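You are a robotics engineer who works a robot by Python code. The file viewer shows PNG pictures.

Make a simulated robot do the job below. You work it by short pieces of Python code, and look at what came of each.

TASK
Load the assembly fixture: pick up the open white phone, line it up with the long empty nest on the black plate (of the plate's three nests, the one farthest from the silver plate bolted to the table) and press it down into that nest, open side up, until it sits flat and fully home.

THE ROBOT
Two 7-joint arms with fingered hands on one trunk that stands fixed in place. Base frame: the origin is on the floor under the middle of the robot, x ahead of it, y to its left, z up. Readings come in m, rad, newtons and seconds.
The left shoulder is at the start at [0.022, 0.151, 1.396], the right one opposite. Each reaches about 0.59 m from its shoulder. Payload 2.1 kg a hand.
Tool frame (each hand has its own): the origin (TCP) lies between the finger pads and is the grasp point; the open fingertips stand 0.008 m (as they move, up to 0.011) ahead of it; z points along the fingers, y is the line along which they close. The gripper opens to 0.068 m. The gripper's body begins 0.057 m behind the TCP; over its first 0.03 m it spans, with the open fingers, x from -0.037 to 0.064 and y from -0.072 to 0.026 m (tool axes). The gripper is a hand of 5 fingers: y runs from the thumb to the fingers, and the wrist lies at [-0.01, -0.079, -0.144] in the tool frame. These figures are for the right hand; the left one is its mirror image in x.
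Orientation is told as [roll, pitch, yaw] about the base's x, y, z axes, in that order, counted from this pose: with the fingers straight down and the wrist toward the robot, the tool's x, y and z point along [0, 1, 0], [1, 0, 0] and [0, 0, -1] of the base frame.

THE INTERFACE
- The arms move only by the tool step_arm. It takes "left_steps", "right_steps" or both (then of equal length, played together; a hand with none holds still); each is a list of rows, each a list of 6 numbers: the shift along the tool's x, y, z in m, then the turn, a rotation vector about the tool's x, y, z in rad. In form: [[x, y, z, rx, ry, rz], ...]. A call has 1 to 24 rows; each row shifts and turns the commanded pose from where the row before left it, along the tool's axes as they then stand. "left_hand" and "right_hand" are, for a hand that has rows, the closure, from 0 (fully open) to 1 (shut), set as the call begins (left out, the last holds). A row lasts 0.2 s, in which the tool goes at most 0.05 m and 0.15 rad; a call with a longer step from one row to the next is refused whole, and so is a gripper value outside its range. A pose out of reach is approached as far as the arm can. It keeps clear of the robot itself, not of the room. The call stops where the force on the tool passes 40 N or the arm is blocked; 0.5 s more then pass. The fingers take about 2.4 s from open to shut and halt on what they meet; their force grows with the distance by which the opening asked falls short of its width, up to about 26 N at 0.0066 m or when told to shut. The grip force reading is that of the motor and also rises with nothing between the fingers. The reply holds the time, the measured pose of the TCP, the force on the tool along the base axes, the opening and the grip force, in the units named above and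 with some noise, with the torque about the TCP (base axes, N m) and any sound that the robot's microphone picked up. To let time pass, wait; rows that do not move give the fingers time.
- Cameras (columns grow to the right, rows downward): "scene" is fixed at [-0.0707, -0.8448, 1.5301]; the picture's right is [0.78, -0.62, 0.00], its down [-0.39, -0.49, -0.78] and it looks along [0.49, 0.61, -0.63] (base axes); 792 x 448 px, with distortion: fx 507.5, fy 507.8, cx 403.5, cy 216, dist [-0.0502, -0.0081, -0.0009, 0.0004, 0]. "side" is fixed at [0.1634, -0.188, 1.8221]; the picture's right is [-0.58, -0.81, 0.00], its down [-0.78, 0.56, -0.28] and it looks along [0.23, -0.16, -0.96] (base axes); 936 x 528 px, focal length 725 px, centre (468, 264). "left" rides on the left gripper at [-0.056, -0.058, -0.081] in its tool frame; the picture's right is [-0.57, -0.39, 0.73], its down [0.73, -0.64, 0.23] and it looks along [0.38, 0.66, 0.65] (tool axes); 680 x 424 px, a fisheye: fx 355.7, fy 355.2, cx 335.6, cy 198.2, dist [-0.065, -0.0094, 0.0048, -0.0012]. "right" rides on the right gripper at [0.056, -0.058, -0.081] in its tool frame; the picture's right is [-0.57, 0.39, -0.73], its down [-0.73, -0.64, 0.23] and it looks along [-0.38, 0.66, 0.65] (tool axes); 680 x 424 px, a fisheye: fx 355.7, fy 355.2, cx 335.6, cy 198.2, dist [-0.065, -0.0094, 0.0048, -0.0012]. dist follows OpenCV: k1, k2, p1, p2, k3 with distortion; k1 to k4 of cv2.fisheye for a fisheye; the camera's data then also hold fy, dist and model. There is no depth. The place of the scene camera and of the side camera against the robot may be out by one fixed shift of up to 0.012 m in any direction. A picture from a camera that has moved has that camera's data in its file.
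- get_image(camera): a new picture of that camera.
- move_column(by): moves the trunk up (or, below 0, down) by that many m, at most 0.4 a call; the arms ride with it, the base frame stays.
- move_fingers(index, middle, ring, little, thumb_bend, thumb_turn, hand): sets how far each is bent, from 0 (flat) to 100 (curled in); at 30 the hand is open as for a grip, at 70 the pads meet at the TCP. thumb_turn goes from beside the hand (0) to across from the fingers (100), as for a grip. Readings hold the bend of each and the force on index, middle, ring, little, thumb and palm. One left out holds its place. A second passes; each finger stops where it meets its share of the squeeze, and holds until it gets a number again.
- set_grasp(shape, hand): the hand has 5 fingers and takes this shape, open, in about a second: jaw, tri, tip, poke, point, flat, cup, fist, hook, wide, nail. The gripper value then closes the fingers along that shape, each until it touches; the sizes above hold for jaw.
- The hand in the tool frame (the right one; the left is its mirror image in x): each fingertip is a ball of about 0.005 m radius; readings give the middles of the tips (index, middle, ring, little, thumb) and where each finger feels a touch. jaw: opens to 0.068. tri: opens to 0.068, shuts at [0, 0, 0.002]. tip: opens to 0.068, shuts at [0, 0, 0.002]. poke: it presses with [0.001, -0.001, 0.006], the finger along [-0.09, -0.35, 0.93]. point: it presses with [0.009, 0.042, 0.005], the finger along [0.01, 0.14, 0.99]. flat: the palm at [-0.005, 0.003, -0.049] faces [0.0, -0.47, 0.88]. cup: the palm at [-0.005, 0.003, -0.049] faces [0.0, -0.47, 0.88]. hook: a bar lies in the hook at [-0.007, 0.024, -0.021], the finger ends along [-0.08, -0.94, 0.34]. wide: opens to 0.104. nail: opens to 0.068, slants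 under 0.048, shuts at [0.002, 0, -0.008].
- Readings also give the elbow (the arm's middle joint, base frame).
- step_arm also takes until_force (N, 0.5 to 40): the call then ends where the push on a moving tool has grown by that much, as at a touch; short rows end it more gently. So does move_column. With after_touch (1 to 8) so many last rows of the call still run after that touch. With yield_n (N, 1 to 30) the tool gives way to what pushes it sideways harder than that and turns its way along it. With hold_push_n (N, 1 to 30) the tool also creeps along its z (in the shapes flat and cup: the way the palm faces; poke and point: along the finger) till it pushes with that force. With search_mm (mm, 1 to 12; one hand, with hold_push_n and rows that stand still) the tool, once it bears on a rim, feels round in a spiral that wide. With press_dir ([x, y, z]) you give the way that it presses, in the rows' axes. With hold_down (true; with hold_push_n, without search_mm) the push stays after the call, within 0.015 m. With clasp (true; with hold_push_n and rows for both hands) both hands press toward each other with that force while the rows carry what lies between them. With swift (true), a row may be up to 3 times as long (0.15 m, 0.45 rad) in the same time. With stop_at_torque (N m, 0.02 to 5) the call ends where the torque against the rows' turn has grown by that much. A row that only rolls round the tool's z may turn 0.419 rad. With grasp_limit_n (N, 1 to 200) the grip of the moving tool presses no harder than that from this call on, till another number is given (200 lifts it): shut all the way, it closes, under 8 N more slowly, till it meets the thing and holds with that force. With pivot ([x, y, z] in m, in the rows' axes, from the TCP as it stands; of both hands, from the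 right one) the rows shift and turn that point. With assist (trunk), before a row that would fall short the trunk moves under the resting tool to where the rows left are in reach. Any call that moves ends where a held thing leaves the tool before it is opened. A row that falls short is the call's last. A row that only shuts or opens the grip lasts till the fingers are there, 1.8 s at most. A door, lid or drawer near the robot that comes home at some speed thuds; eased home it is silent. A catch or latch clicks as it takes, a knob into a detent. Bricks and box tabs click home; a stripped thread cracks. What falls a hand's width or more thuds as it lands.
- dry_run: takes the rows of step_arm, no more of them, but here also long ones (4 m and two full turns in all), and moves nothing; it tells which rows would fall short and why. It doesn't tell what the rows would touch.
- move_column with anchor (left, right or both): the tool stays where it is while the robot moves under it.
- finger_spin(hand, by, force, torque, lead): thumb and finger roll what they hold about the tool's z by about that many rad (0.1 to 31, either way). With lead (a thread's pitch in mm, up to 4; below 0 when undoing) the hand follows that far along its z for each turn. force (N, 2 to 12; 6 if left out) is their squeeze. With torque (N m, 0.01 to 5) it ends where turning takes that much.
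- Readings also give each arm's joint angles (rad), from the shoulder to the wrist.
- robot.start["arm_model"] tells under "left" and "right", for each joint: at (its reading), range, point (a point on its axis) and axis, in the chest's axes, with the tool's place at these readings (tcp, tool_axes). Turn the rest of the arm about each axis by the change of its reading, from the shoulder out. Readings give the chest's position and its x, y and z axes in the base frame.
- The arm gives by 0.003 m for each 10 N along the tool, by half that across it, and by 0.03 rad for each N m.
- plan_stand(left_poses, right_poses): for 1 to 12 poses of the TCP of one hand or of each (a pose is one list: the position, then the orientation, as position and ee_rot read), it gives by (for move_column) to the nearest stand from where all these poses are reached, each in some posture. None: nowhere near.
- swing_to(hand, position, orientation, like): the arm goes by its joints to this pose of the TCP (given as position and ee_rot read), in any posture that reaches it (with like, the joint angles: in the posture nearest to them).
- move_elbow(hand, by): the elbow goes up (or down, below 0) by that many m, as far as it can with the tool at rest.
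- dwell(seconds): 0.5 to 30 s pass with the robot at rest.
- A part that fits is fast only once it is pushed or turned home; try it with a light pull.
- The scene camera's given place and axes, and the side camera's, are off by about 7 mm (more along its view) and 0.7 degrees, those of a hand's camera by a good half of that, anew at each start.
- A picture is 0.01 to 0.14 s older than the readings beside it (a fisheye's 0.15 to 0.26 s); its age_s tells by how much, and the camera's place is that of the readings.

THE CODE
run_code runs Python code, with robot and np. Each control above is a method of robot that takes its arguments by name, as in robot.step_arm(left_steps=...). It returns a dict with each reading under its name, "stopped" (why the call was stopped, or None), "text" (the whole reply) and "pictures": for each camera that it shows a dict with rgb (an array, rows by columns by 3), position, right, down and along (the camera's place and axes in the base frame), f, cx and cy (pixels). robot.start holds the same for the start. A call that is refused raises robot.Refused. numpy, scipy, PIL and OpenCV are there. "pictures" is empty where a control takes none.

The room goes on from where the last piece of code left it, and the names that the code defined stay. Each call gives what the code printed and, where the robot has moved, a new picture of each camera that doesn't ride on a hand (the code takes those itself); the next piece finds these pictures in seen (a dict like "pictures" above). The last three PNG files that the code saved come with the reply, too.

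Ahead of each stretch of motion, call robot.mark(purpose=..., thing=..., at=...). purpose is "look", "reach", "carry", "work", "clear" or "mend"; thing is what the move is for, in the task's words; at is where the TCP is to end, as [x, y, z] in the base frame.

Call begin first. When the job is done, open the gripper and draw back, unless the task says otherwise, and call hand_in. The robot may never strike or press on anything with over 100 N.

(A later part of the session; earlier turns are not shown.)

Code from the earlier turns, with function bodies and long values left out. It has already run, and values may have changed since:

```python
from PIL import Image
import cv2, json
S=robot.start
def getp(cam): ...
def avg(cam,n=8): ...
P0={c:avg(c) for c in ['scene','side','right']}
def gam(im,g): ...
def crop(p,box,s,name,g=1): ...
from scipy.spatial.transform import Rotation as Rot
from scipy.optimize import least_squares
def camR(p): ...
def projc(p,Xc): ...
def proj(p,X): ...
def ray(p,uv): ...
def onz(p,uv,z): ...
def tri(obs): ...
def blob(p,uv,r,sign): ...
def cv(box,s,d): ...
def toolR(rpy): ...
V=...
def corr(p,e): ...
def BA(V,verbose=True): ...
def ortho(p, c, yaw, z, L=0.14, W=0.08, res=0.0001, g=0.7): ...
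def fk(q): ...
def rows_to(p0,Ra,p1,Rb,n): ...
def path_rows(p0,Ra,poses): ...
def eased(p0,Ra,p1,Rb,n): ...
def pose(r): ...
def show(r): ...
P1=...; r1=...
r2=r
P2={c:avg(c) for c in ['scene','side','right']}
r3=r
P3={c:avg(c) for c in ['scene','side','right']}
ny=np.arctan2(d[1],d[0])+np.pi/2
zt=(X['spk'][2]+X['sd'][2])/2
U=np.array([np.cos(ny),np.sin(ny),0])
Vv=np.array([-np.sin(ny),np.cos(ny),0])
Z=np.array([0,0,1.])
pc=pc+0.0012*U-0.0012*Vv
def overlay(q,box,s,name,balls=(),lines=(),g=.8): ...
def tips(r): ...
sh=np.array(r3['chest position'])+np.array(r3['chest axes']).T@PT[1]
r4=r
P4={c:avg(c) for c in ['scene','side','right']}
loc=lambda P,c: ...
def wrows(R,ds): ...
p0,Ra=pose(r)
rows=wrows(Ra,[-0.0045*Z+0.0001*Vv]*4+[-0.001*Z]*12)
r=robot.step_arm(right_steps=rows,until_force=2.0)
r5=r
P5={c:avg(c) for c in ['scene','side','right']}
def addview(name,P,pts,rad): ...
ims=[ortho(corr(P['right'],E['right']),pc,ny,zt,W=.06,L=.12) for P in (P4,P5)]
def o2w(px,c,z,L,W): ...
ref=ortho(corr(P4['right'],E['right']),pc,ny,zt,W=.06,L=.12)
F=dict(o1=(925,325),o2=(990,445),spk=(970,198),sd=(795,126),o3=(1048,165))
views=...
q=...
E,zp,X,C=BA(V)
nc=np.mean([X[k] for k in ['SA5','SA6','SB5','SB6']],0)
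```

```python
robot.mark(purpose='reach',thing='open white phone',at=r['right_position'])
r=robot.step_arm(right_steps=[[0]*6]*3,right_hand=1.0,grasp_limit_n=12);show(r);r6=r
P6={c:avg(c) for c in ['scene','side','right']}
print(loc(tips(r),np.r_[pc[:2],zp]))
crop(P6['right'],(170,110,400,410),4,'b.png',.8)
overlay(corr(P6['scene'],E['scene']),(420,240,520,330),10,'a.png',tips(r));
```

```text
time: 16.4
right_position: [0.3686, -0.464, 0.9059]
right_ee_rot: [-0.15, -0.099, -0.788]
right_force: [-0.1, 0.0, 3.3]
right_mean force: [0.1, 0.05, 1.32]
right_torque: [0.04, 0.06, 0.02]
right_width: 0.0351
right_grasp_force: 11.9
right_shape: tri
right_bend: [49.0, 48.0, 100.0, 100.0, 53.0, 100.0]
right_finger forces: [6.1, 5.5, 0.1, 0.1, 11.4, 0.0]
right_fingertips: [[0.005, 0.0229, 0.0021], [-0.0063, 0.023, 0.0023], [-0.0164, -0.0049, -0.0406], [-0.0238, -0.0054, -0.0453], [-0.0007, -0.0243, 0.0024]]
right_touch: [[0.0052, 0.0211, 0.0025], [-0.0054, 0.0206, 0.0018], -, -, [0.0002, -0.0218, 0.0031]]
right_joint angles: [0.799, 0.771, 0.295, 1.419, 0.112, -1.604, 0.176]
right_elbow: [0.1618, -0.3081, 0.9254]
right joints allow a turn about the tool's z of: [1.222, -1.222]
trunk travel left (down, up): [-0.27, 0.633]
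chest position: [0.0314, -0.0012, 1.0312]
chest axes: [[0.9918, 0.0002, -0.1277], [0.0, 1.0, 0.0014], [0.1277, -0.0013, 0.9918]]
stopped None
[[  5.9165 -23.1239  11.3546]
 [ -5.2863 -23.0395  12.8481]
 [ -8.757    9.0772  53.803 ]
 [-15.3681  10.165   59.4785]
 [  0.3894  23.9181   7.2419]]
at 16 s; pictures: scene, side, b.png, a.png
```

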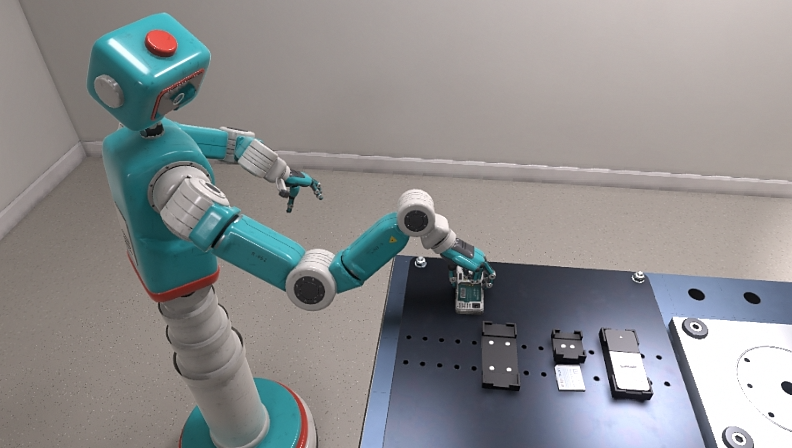

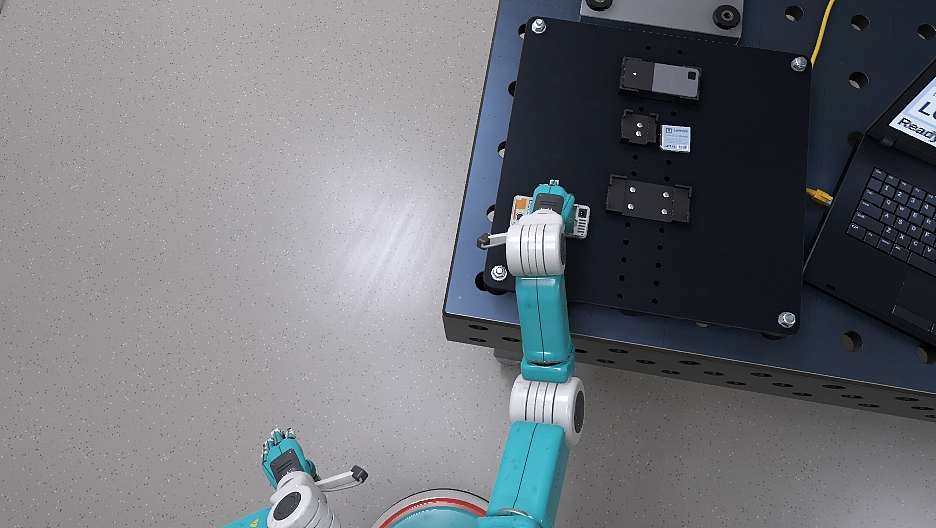

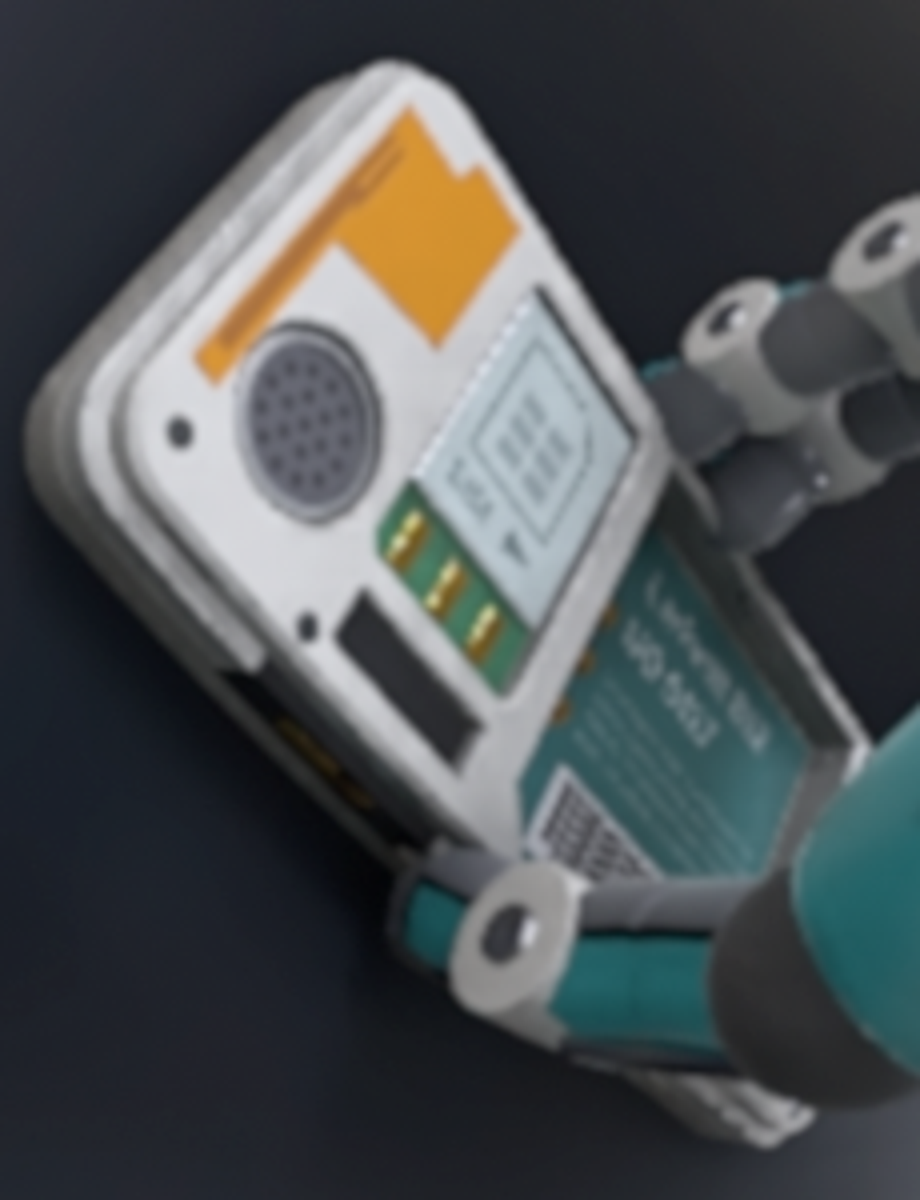

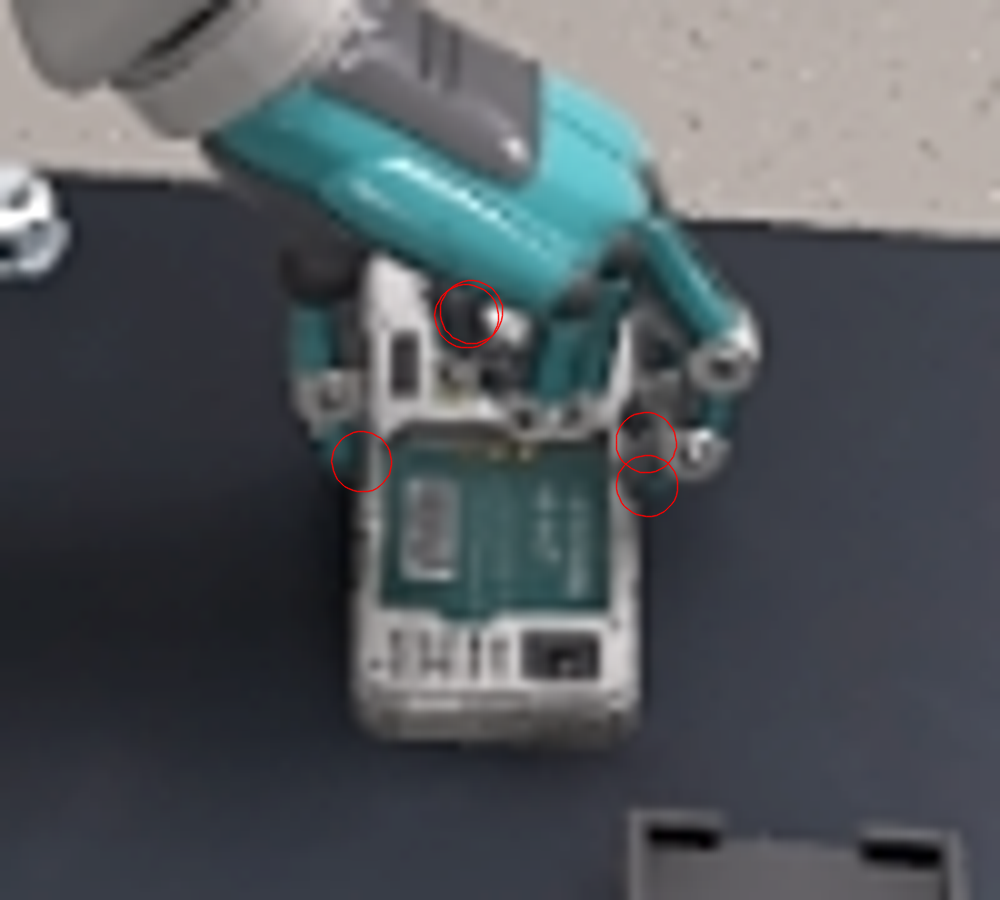

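```python
from scipy.ndimage import map_coordinates, gaussian_filter
d=X['A15']-X['A0']+X['B15']-X['B0'];ny=np.arctan2(d[1],d[0])+np.pi/2;print(np.degrees(ny))
U=np.array([np.cos(ny),np.sin(ny),0]);Vv=np.array([-np.sin(ny),np.cos(ny),0]);RN=np.array([U,Vv,Z]).T
zt=0.9059
ims=[ortho(C[n],pc,ny,zt,W=.06,L=.12) for n in ('r2','r5')]
Image.fromarray(np.vstack(ims)).save('a.png')
# template points on phone top (phone frame: origin pc at top plane, axes RN)
uu,vv=np.meshgrid(np.arange(.0075,.0475,.0003),np.arange(-.0195,.0205,.0003))
TP=np.c_[uu.ravel(),vv.ravel(),0*uu.ravel()]
uu,vv=np.meshgrid(np.arange(-.020,-.001,.0003),np.arange(-.017,.012,.0003))
TP=np.r_[TP,np.c_[uu.ravel(),vv.ravel(),0*uu.ravel()+X['bc'][2]-zt]]
po=np.r_[pc[:2],zt]
def prep(rgb,s):
    g=np.log(rgb.astype(float)+15);return [gaussian_filter(g[...,c],s)-gaussian_filter(g[...,c],s*2+3) for c in (0,2)]
def samp(G,uv): return np.concatenate([map_coordinates(g,[uv[:,1],uv[:,0]],order=1,mode='nearest') for g in G])
def fitphone(q,t0,Ri):
    x=np.zeros(6)
    for s in (5,2.5,1):
        T=samp(prep(C['r5']['rgb'],s),proj(C['r5'],po+TP@RN.T));G=prep(q['rgb'],s)
        f=lambda x:samp(G,proj(q,t0+x[:3]*1e-3+TP@(Ri@Rot.from_rotvec(x[3:]*.02).as_matrix()).T))-T
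        def J(x): return np.array([(f(x+e*.05)-f(x-e*.05))/.1 for e in np.eye(6)]).T
        so=least_squares(f,x,J,loss='soft_l1',f_scale=.03,max_nfev=30);x=so.x
    return t0+x[:3]*1e-3,Ri@Rot.from_rotvec(x[3:]*.02).as_matrix(),np.std(so.fun)/np.std(T)
q6=corr(P6['right'],E['right'])
t6,R6,e=fitphone(q6,po,RN);print(loc(t6,po),np.degrees(Rot.from_matrix(RN.T@R6).as_rotvec()),e)
q=dict(C['r5']);q['rgb']=P6['right']['rgb']
t,R,e=fitphone(q,po,RN);print(loc(t,po),np.degrees(Rot.from_matrix(RN.T@R).as_rotvec()),e)
```

```text
45.07813284163644
[[1.2084 0.8991 0.7304]] [-3.2557  0.0352  0.2238] 0.2319668182710817
[[-0.226   1.0352 -0.6303]] [-3.2235 -0.0087  0.2197] 0.23196682591047335
at 16 s; pictures: a.png
```

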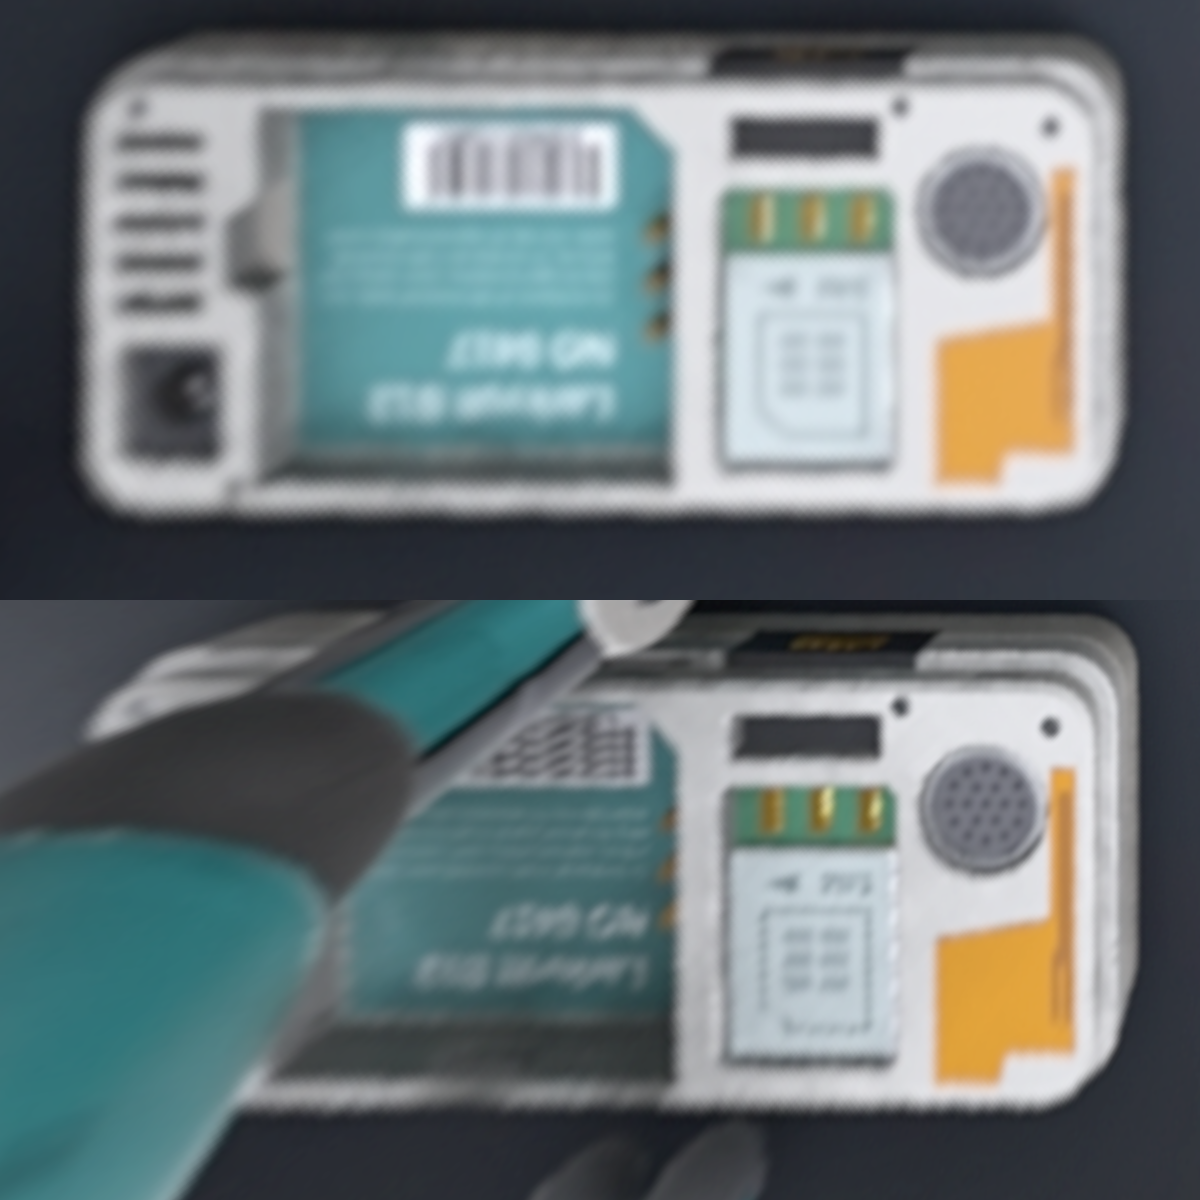

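```python
robot.mark(purpose='carry',thing='open white phone',at=[*nc[:2].round(4),0.914])
p0,Ra=pose(r)
dn=np.r_[nc[:2]-pc[:2],0];dn/=np.linalg.norm(dn)
r=robot.step_arm(right_steps=wrows(Ra,[.003*Z,.006*Z,.008*Z,.008*Z+.002*dn,.005*Z+.005*dn]));show(r);r7=r
P7={c:avg(c) for c in ['scene','side','right']}
q7=corr(P7['right'],E['right'])
t7,R7,e=fitphone(q7,t6+pose(r)[0]-p0,R6);print(loc(t7,pose(r)[0]),np.degrees(Rot.from_matrix(RN.T@R7).as_rotvec()),e)
crop(P7['right'],(0,0,680,424),2,'b.png',.7)
```

```text
time: 17.8
right_position: [0.3661, -0.4697, 0.9352]
right_ee_rot: [-0.148, -0.101, -0.79]
right_force: [0.3, -0.1, -1.0]
right_torque: [-0.01, -0.01, 0.01]
right_width: 0.0343
right_grasp_force: 12.6
right_shape: tri
right_bend: [49.0, 49.0, 100.0, 100.0, 53.0, 100.0]
right_finger forces: [5.8, 5.3, 0.0, 0.0, 11.2, 0.1]
right_fingertips: [[0.005, 0.0229, 0.0021], [-0.0063, 0.023, 0.0023], [-0.0157, -0.006, -0.0422], [-0.0238, -0.0049, -0.0462], [-0.0009, -0.0242, 0.0021]]
right_touch: [[0.0055, 0.0213, 0.0033], [-0.0059, 0.0191, 0.0023], -, -, [-0.0005, -0.0218, 0.0034]]
right_joint angles: [0.909, 0.815, 0.262, 1.391, 0.122, -1.667, 0.136]
right_elbow: [0.1675, -0.315, 0.9438]
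right joints allow a turn about the tool's z of: [1.222, -1.047]
trunk travel left (down, up): [-0.27, 0.633]
chest position: [0.0325, -0.0027, 1.032]
chest axes: [[0.9918, 0.0003, -0.1281], [0.0, 1.0, 0.0022], [0.1281, -0.0022, 0.9918]]
stopped None
[[-2.5558  1.543   2.5169]] [-4.3239  1.0066 -0.64  ] 0.24144700510261755
at 18 s; pictures: scene, side, b.png
```

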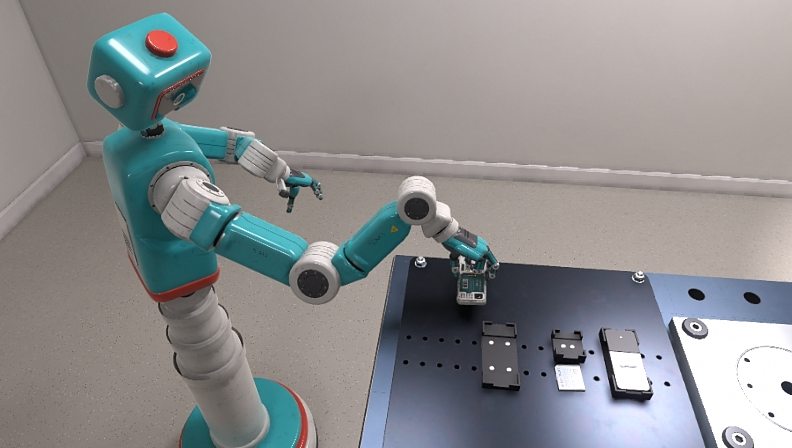

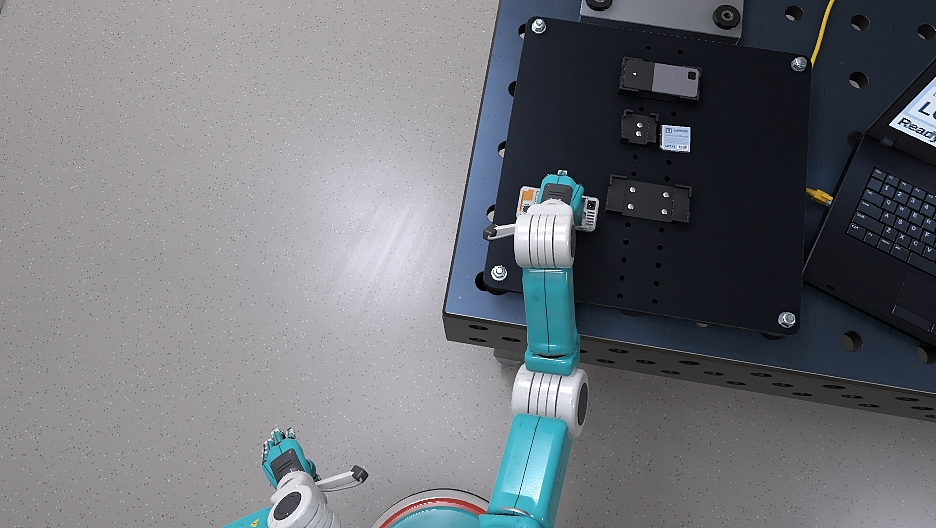

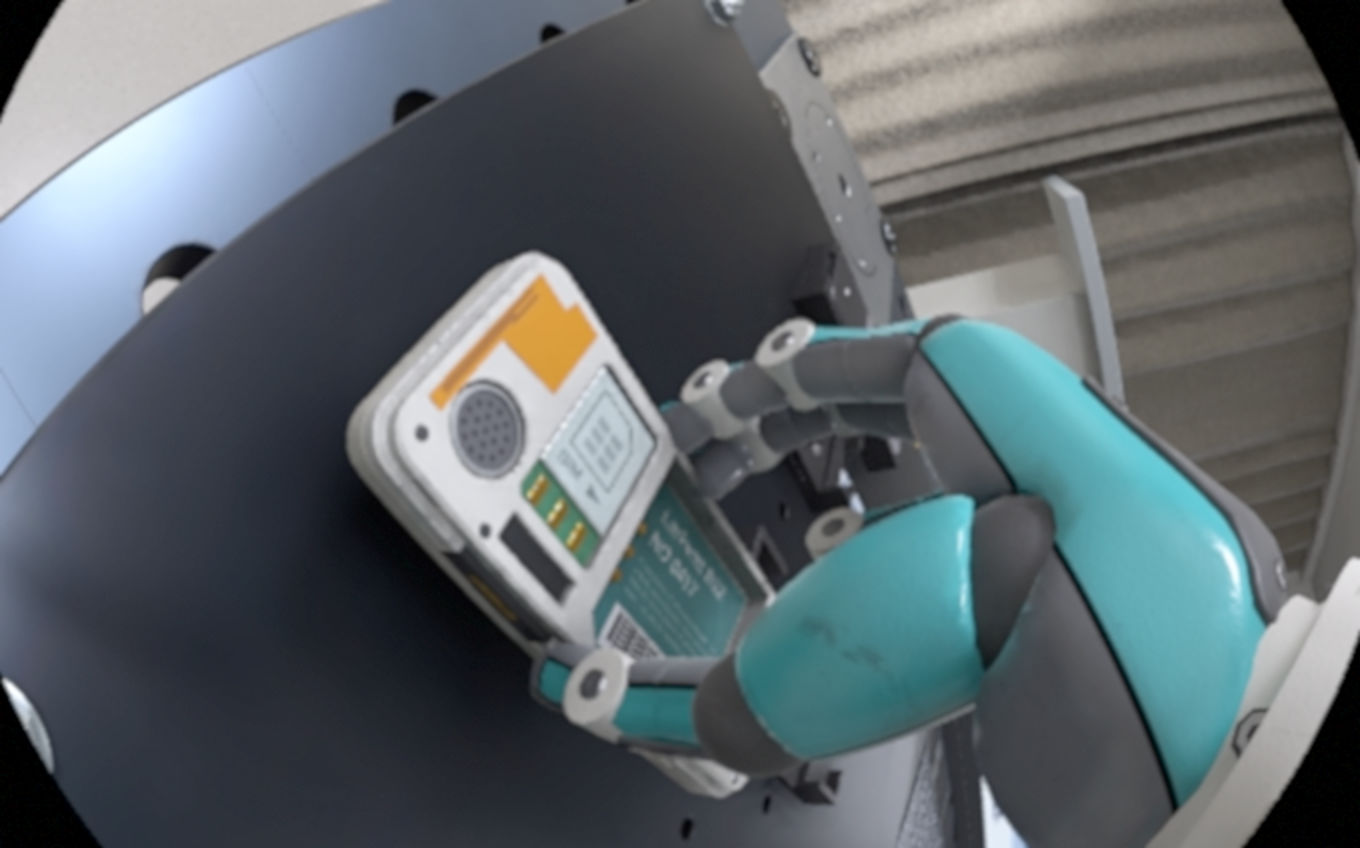

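```python
Rtc=Rot.from_matrix([pose(rr)[1].T@camR(P['right']) for rr,P in ((S,P0),(r1,P1),(r2,P2),(r3,P3),(r4,P4),(r5,P5),(r6,P6),(r7,P7))]).mean().as_matrix()
ptc=np.array([.0557,-.0583,-.0808])
def fused(r,P):
    p,R=pose(r);Rc=camR(P['right'])@Rtc.T
    Rm=Rot.from_matrix([R,Rc]).mean().as_matrix();pm=(p+P['right']['position']-Rc@ptc)/2
    q=dict(P['right']);q['position']=pm+Rm@ptc;q['right'],q['down'],q['along']=(Rm@Rtc).T
    return pm,Rm,corr(q,E['right'])
p0,Ra,q7=fused(r,P7)
t7,R7,e=fitphone(q7,t7,R7)
tin=Ra.T@(t7-p0);Rin=Ra.T@R7;print(tin)
def target(off,tilt):
    Rp=RN@Rot.from_rotvec([np.radians(tilt),0,0]).as_matrix()
    Rb=Rp@Rin.T
    # 'off' places the centre of the phone's underside
    return np.r_[nc[:2],0]+RN@off+Rp@[0,0,.0119]-Rb@tin,Rb
def wd(p,R): return np.linalg.norm(p+R@[-.0099,-.0792,-.1438]-sh)
for tl in (-2,-3,-3.5,-4,-5):
    p1,Rb=target([0,0,.904],tl);print(tl,p1,wd(p1,Rb),robot.dry_run(right_steps=path_rows(p0,Ra,eased(p0,Ra,p1,Rb,8)))['text'].split('\n')[0][:150])
p1,Rb=target([0,0.001,.9165],-4.2)
ps=eased(p0,Ra,p1,Rb,10)
ps=[(p+Z*0.004*np.sin(np.pi*(i+1)/10),R) for i,(p,R) in enumerate(ps)]
rows=path_rows(p0,Ra,ps);d=robot.dry_run(right_steps=rows);print(d['text'])
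if 'every row' in d['text']:
    r=robot.step_arm(right_steps=rows);show(r);r8=r;print(p1)
    P8={c:avg(c) for c in ['scene','side','right']}
    p8,Ra8,q8=fused(r,P8)
    t8,R8,e=fitphone(q8,p8+Ra8@tin,Ra8@Rin);print(loc(t8,np.r_[nc[:2],zp]),np.degrees(Rot.from_matrix(RN.T@R8).as_rotvec()),e)
    crop(P8['right'],(0,0,680,424),2,'b.png',.6)
```

```text
[-0.0014 -0.0012 -0.0012]
-2 [ 0.3095 -0.5877  0.9146] 0.4239469890113239 every row is in reach
-3 [ 0.3093 -0.5876  0.9146] 0.42137754635218483 every row is in reach
-3.5 [ 0.3093 -0.5875  0.9146] 0.4201039650861426 every row is in reach
-4 [ 0.3092 -0.5875  0.9146] 0.41883803118684654 every row is in reach
-5 [ 0.3091 -0.5873  0.9146] 0.41632977175042607 every row is in reach
every row is in reach
right fingertips at the last pose, as now bent (base frame): [[0.329, -0.6, 0.926], [0.322, -0.608, 0.927], [0.296, -0.588, 0.969], [0.29, -0.593, 0.974], [0.292, -0.571, 0.922]]
time: 20.9
right_position: [0.3096, -0.5874, 0.9261]
right_ee_rot: [-0.137, -0.095, -0.773]
right_force: [0.7, -0.3, 0.2]
right_torque: [-0.03, -0.04, -0.01]
right_width: 0.0337
right_grasp_force: 11.9
right_shape: tri
right_bend: [49.0, 49.0, 100.0, 100.0, 53.0, 100.0]
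right_finger forces: [5.9, 5.6, 0.1, 0.0, 11.4, 0.0]
right_fingertips: [[0.005, 0.0229, 0.0021], [-0.0055, 0.0227, 0.0044], [-0.0156, -0.0047, -0.0432], [-0.0233, -0.0025, -0.0471], [-0.0014, -0.0238, 0.0024]]
right_touch: [[0.0049, 0.0203, 0.0023], [-0.006, 0.0202, 0.0033], -, -, [0.0004, -0.0227, 0.0022]]
right_joint angles: [1.223, 1.079, 0.246, 0.642, 0.244, -1.232, -0.274]
right_elbow: [0.147, -0.3461, 1.0075]
right joints allow a turn about the tool's z of: [0.873, -0.175]
trunk travel left (down, up): [-0.27, 0.633]
chest position: [0.0322, -0.0032, 1.032]
chest axes: [[0.9918, 0.0003, -0.1279], [0.0, 1.0, 0.0026], [0.1279, -0.0026, 0.9918]]
stopped None
[ 0.3085 -0.5867  0.9271]
[[-0.4918  0.6038 33.7463]] [-3.4324 -0.8534  0.8883] 0.21950736700230292
at 21 s; pictures: scene, side, b.png
```

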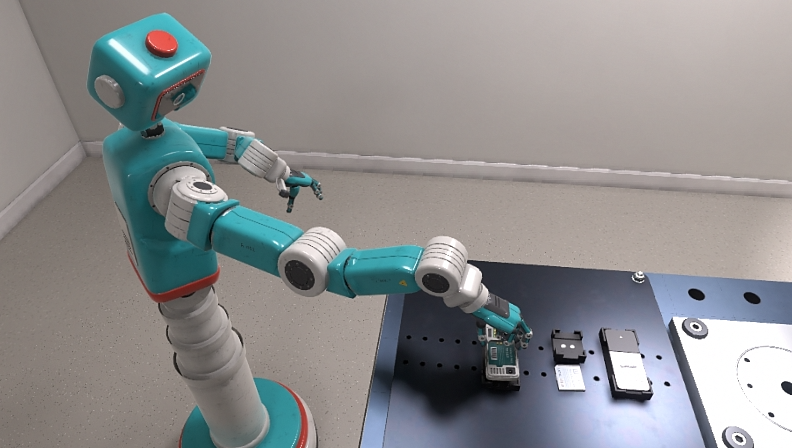

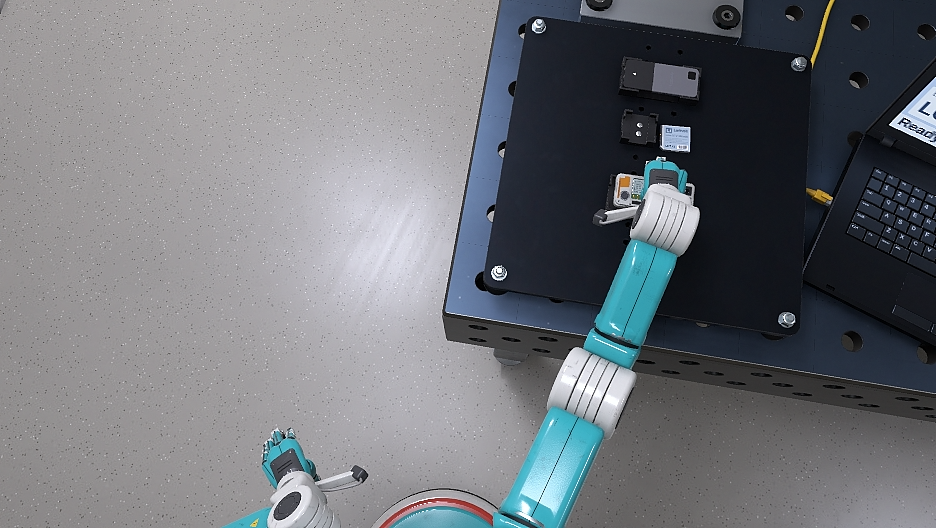

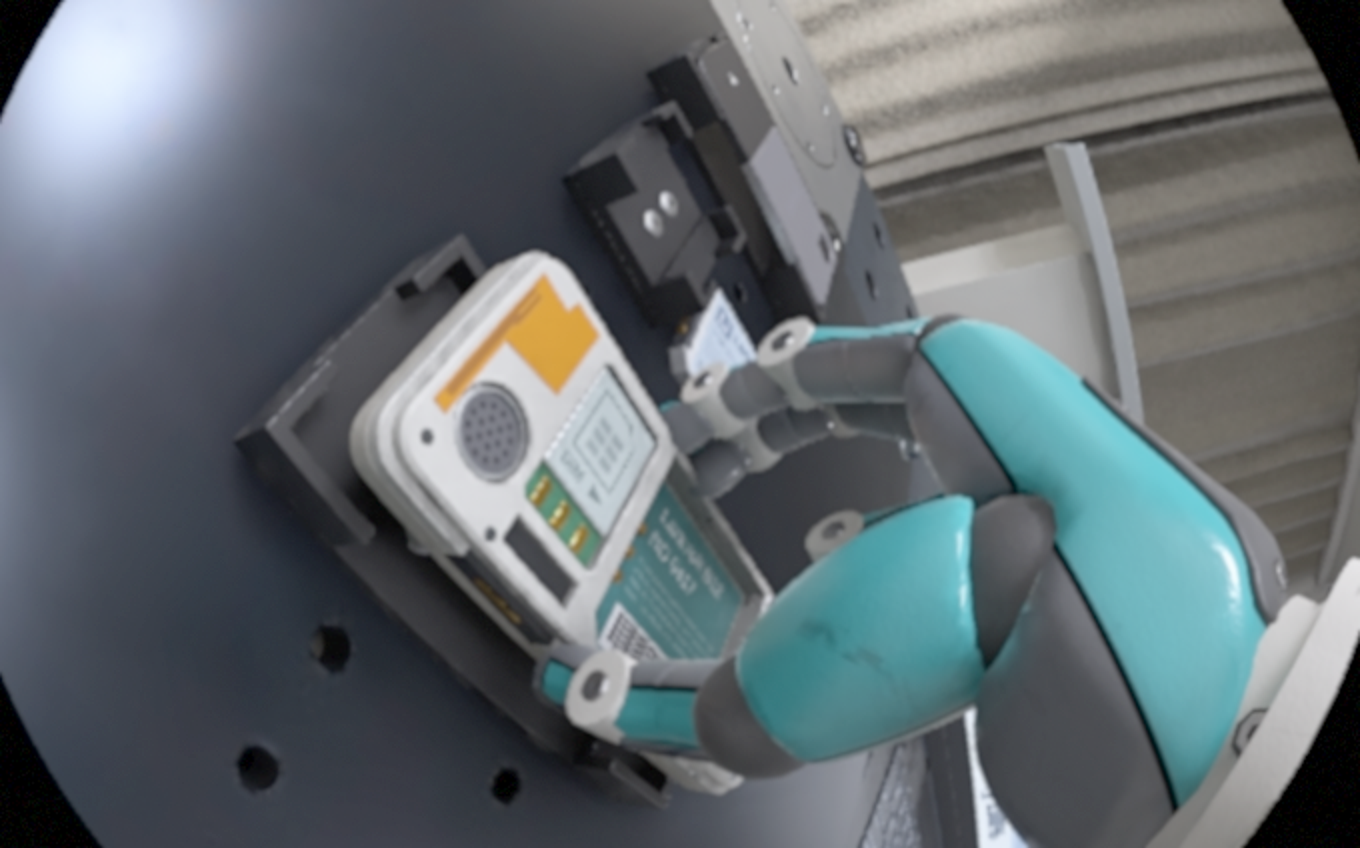

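```python
print({k:((proj(q8,X[k])[0]+.5)*2).round() for k in ['A3','A4','B3','B4','S1','S2','B11']})
no=np.r_[nc[:2],zp]
def nestlines(L=.0553,W=.0257,t=.0028,h=.0135,hf=.008,ul=.033,vl=.011,c=None):
    c=no if c is None else c;out=[]
    for su in (1,-1):
        for sv in (1,-1):
            P=np.array([[L,W],[ul,W],[ul,W-t],[L-t,W-t],[L-t,vl],[L,vl],[L,W]])*[su,sv]
            out.append((c+np.c_[P,[h]*7]@RN.T,(0,255,0)))
            out.append((c+np.array([[su*L,sv*W,0],[su*L,sv*W,h]])@RN.T,(0,255,255)))
    return [(dens(a),b) for a,b in out]
def dens(P,n=10): return np.concatenate([np.linspace(P[i],P[i+1],n) for i in range(len(P)-1)])
overlay(q8,(100,100,400,420),4,'a.png',lines=nestlines(),g=.55)
ims=[ortho(q8,nc,ny,zp+.0135,W=.07,L=.13,g=.5),ortho(C['r2'],nc,ny,zp+.0135,W=.07,L=.13,g=.5)]
Image.fromarray(np.vstack(ims)).save('b.png')
ims=[ortho(C[n],nc,ny,zp+.0135,W=.07,L=.13,g=.6) for n in ('side','scene')]
Image.fromarray(np.vstack(ims)).save('c.png')
```

```text
{'A3': array([261., 771.]), 'A4': array([335., 649.]), 'B3': array([458., 890.]), 'B4': array([508., 785.]), 'S1': array([651., 225.]), 'S2': array([667., 205.]), 'B11': array([739., 295.])}
at 21 s; pictures: a.png, b.png, c.png
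```

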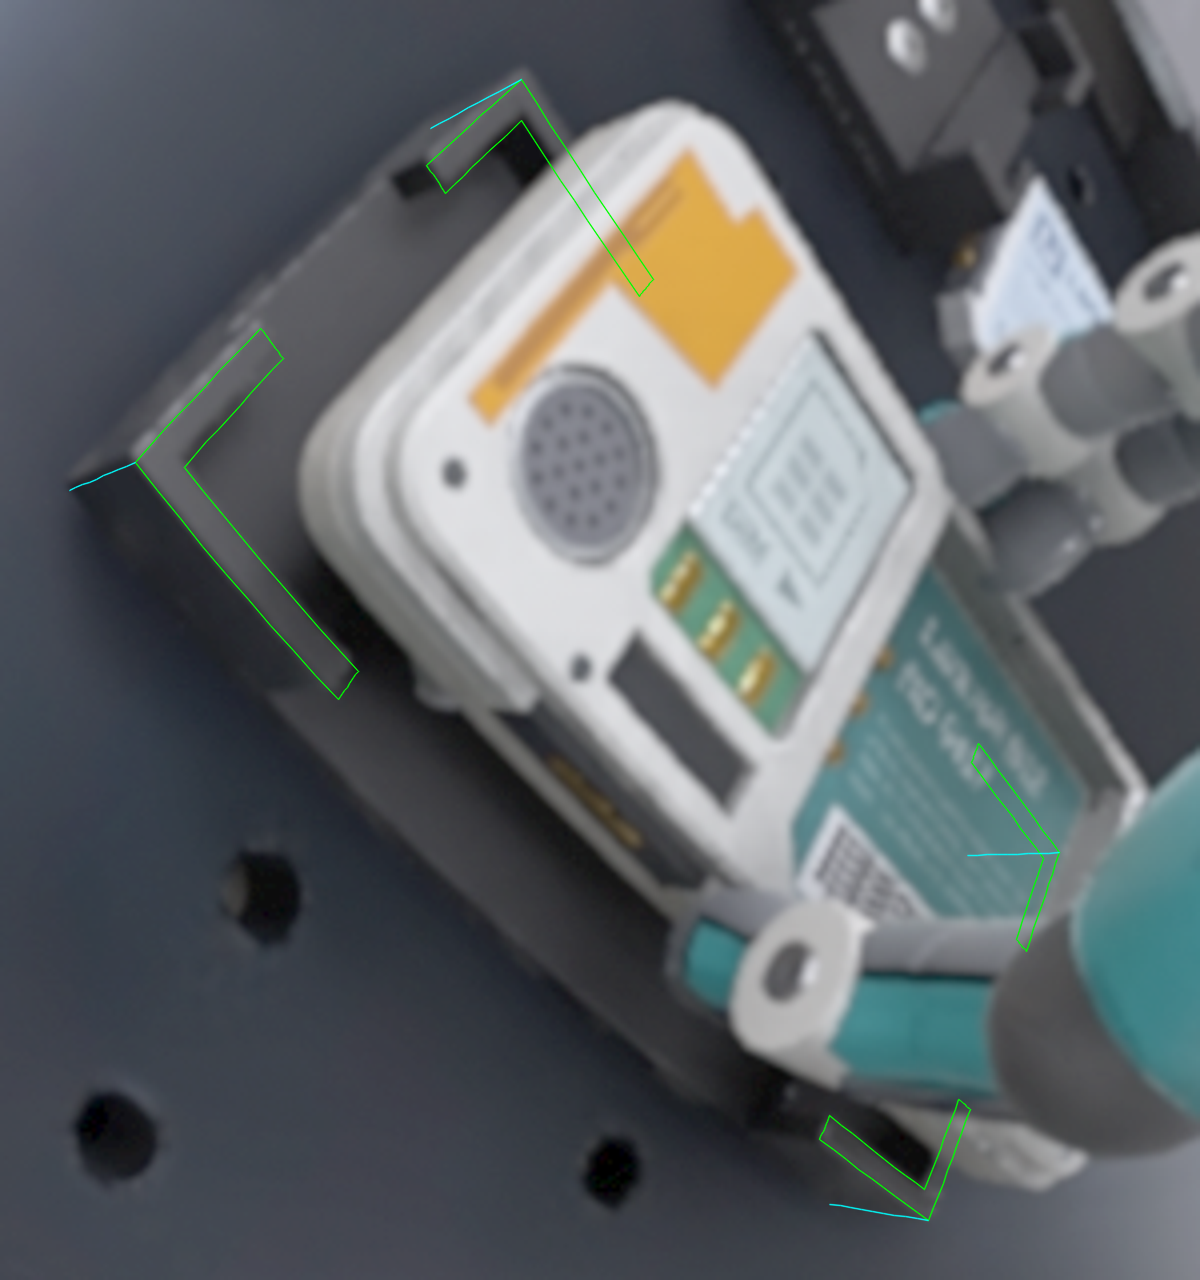

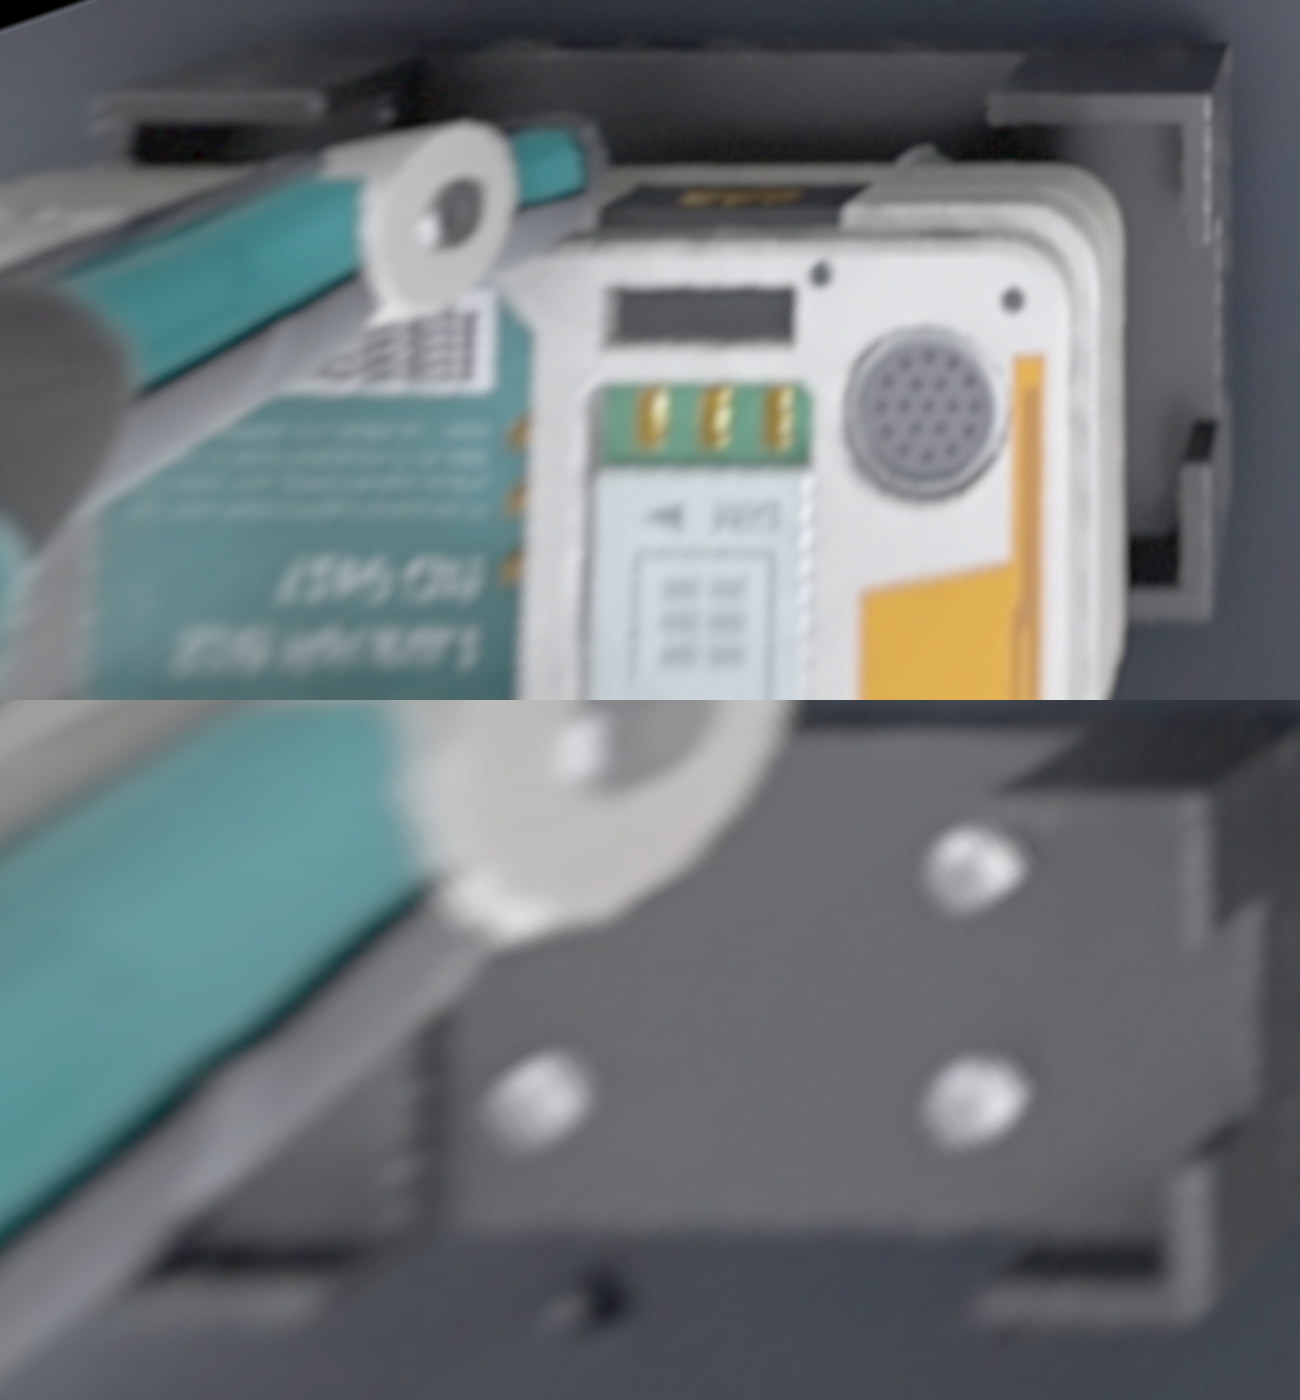

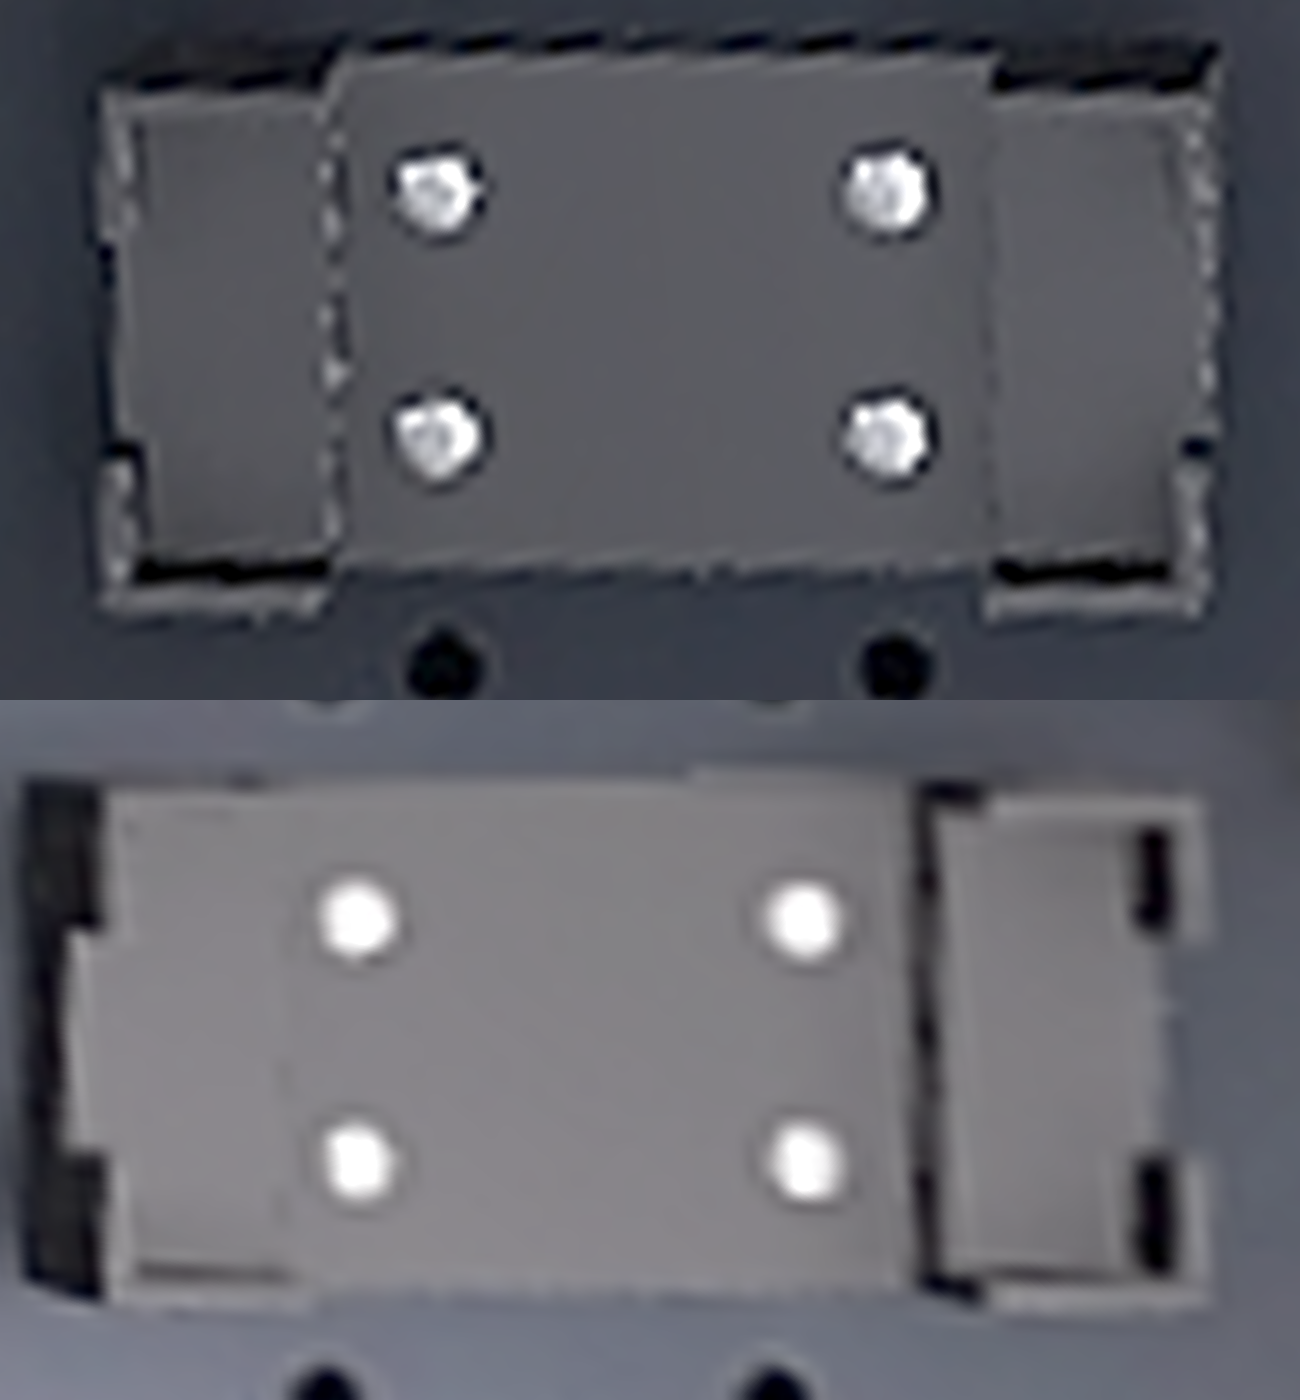

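```python
no=np.r_[nc[:2],zp]+0.00025*U-0.00035*Vv
def nest_edges(par):
    L,W,t,h,rh,du,dv=par;pts=[]  # point, normal toward the brighter side
    def seg(a,b,n,k):
        for s in np.linspace(0,1,k): pts.append((np.array(a)*(1-s)+np.array(b)*s+[du,dv,0],np.array(n,float)))
    seg([.036,W,h],[.053,W,h],[0,-1,0],10)
    seg([-.052,W,h],[-.036,W,h],[0,-1,0],8)
    seg([-.050,W-t,h],[-.036,W-t,h],[0,1,0],8)
    seg([.035,W-t,h],[.040,W-t,h],[0,1,0],4)
    seg([L,-.013,h],[L,-.023,h],[-1,0,0],8)
    seg([L-t,-.019,h],[L-t,-.0215,h],[1,0,0],3)
    seg([L-t,.013,h],[L-t,.018,h],[1,0,0],3)
    seg([.049,-W+t,h],[.051,-W+t,h],[0,-1,0],3)
    seg([.049,-W,h],[.054,-W,h],[0,1,0],4)
    seg([.040,W,0],[.053,W,0],[0,1,0],5)
    for k in ('A3','A4','B4'):
        c=RN.T@(X[k]-no);c[2]=0
        for a in np.linspace(0,2*np.pi,12,endpoint=False):
            n=np.array([np.cos(a),np.sin(a),0]);pts.append((c+rh*n,n))
    return no+np.array([p for p,n in pts])@RN.T,np.array([n for p,n in pts])@RN.T
par0=np.array([.05505,.02585,.0029,.0135,.0033,0,0])
def fitnest(q,par,free=False,skip=()):
    g=gaussian_filter((q['rgb'].astype(float).mean(2)),.7);e=np.zeros(6);par=par.copy();pa=par.copy()
    for it,rng in enumerate((4,2.5,2.5)):
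        qq=corr(q,e);P,N=nest_edges(par);uv=proj(qq,P);tg=proj(qq,P+np.cross(N,Z)*1e-4)-uv;tg/=np.linalg.norm(tg,axis=1)[:,None]
        n=np.c_[-tg[:,1],tg[:,0]];n*=np.sign(((proj(qq,P+N*1e-4)-uv)*n).sum(1))[:,None]
        s=np.arange(-rng,rng+.01,.1);sm=lambda o:map_coordinates(g,[uv[:,1,None]+(s+o)*n[:,1,None],uv[:,0,None]+(s+o)*n[:,0,None]],order=3)
        gr=sm(.5)-sm(-.5);k=gr.argmax(1);ok=(k>0)&(k<len(s)-1)&(gr.max(1)>1.2)&(sm(0).max(1)<90)
        ok[list(skip)]=False
        m=uv+s[k][:,None]*n
        def f(x):
            P,_=nest_edges(pa+x[6:]*1e-3)
            return np.r_[((proj(corr(q,x[:6]*1e-3),P)-m)*n).sum(1)[ok]/.4,x[:3]/1.5,x[3:6]/2.5,x[6:]/(np.array([.2,.2,.3,.5,.5,.15,.15]) if free else .001)]
        so=least_squares(f,np.zeros(13),loss='soft_l1');e=so.x[:6]*1e-3;par=pa+so.x[6:]*1e-3
    print('nest fit n',ok.sum(),'rms',round(np.std(so.fun[:ok.sum()])*.4,2),'e',e*1e3)
    return corr(q,e),par
q8n,par=fitnest(q8,par0,True);print(par*1e3)
cph=np.array([-.00055,.0004,-.0119])
def report(t,R):
    c=no+RN@[par[5],par[6],0]
    b=loc(t+R@cph,c)[0];a=np.degrees(Rot.from_matrix(RN.T@R).as_rotvec())
    print('underside centre',b.round(2),'rot',a.round(2))
    print('corners',loc(t+(cph+np.array([[.0518,.0226,0],[.0518,-.0226,0],[-.0518,.0226,0],[-.0518,-.0226,0]]))@R.T,c).round(1).tolist())
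    return b,a
t8,R8,e=fitphone(q8n,t8,R8);report(t8,R8)
def phonelines(t,R):
    out=[]
    for L,W,rr,z,col in ((.0503,.0213,.005,0,(255,0,0)),(.0518,.0226,.0065,-.0025,(255,0,255)),(.0518,.0226,.0065,-.0119,(255,255,0))):
        P=[]
        for i,(su,sv) in enumerate(((1,1),(-1,1),(-1,-1),(1,-1))):
            for a in np.linspace(0,np.pi/2,5)+i*np.pi/2: P.append([su*(L-rr)+rr*np.cos(a)+cph[0],sv*(W-rr)+rr*np.sin(a)+cph[1],z])
        P.append(P[0]);out.append((t+dens(np.array(P))@R.T,col))
    return out
NL=nestlines(*par[:4],c=no+RN@[par[5],par[6],0])
overlay(q8n,(100,100,400,420),4,'a.png',lines=NL+phonelines(t8,R8),g=.55)
overlay(corr(P8['scene'],E['scene']),(465,310,545,400),12,'b.png',lines=NL+phonelines(t8,R8),g=.6)
overlay(corr(P8['side'],E['side']),(595,160,705,230),12,'c.png',lines=NL+phonelines(t8,R8),g=.6);
```

```text
nest fit n 86 rms 0.4 e [ 0.4281  0.8614  0.5918  4.3055 -3.3974 -0.5499]
[55.347  26.1261  2.9877 13.7016  3.6868  0.1193 -0.0057]
underside centre [-1.83  0.36 21.45] rot [-3.38 -1.04  1.14]
corners [[49.5, 24.0, 21.0], [50.4, -21.1, 23.7], [-54.0, 21.9, 19.2], [-53.2, -23.3, 21.9]]
at 21 s; pictures: a.png, b.png, c.png
```

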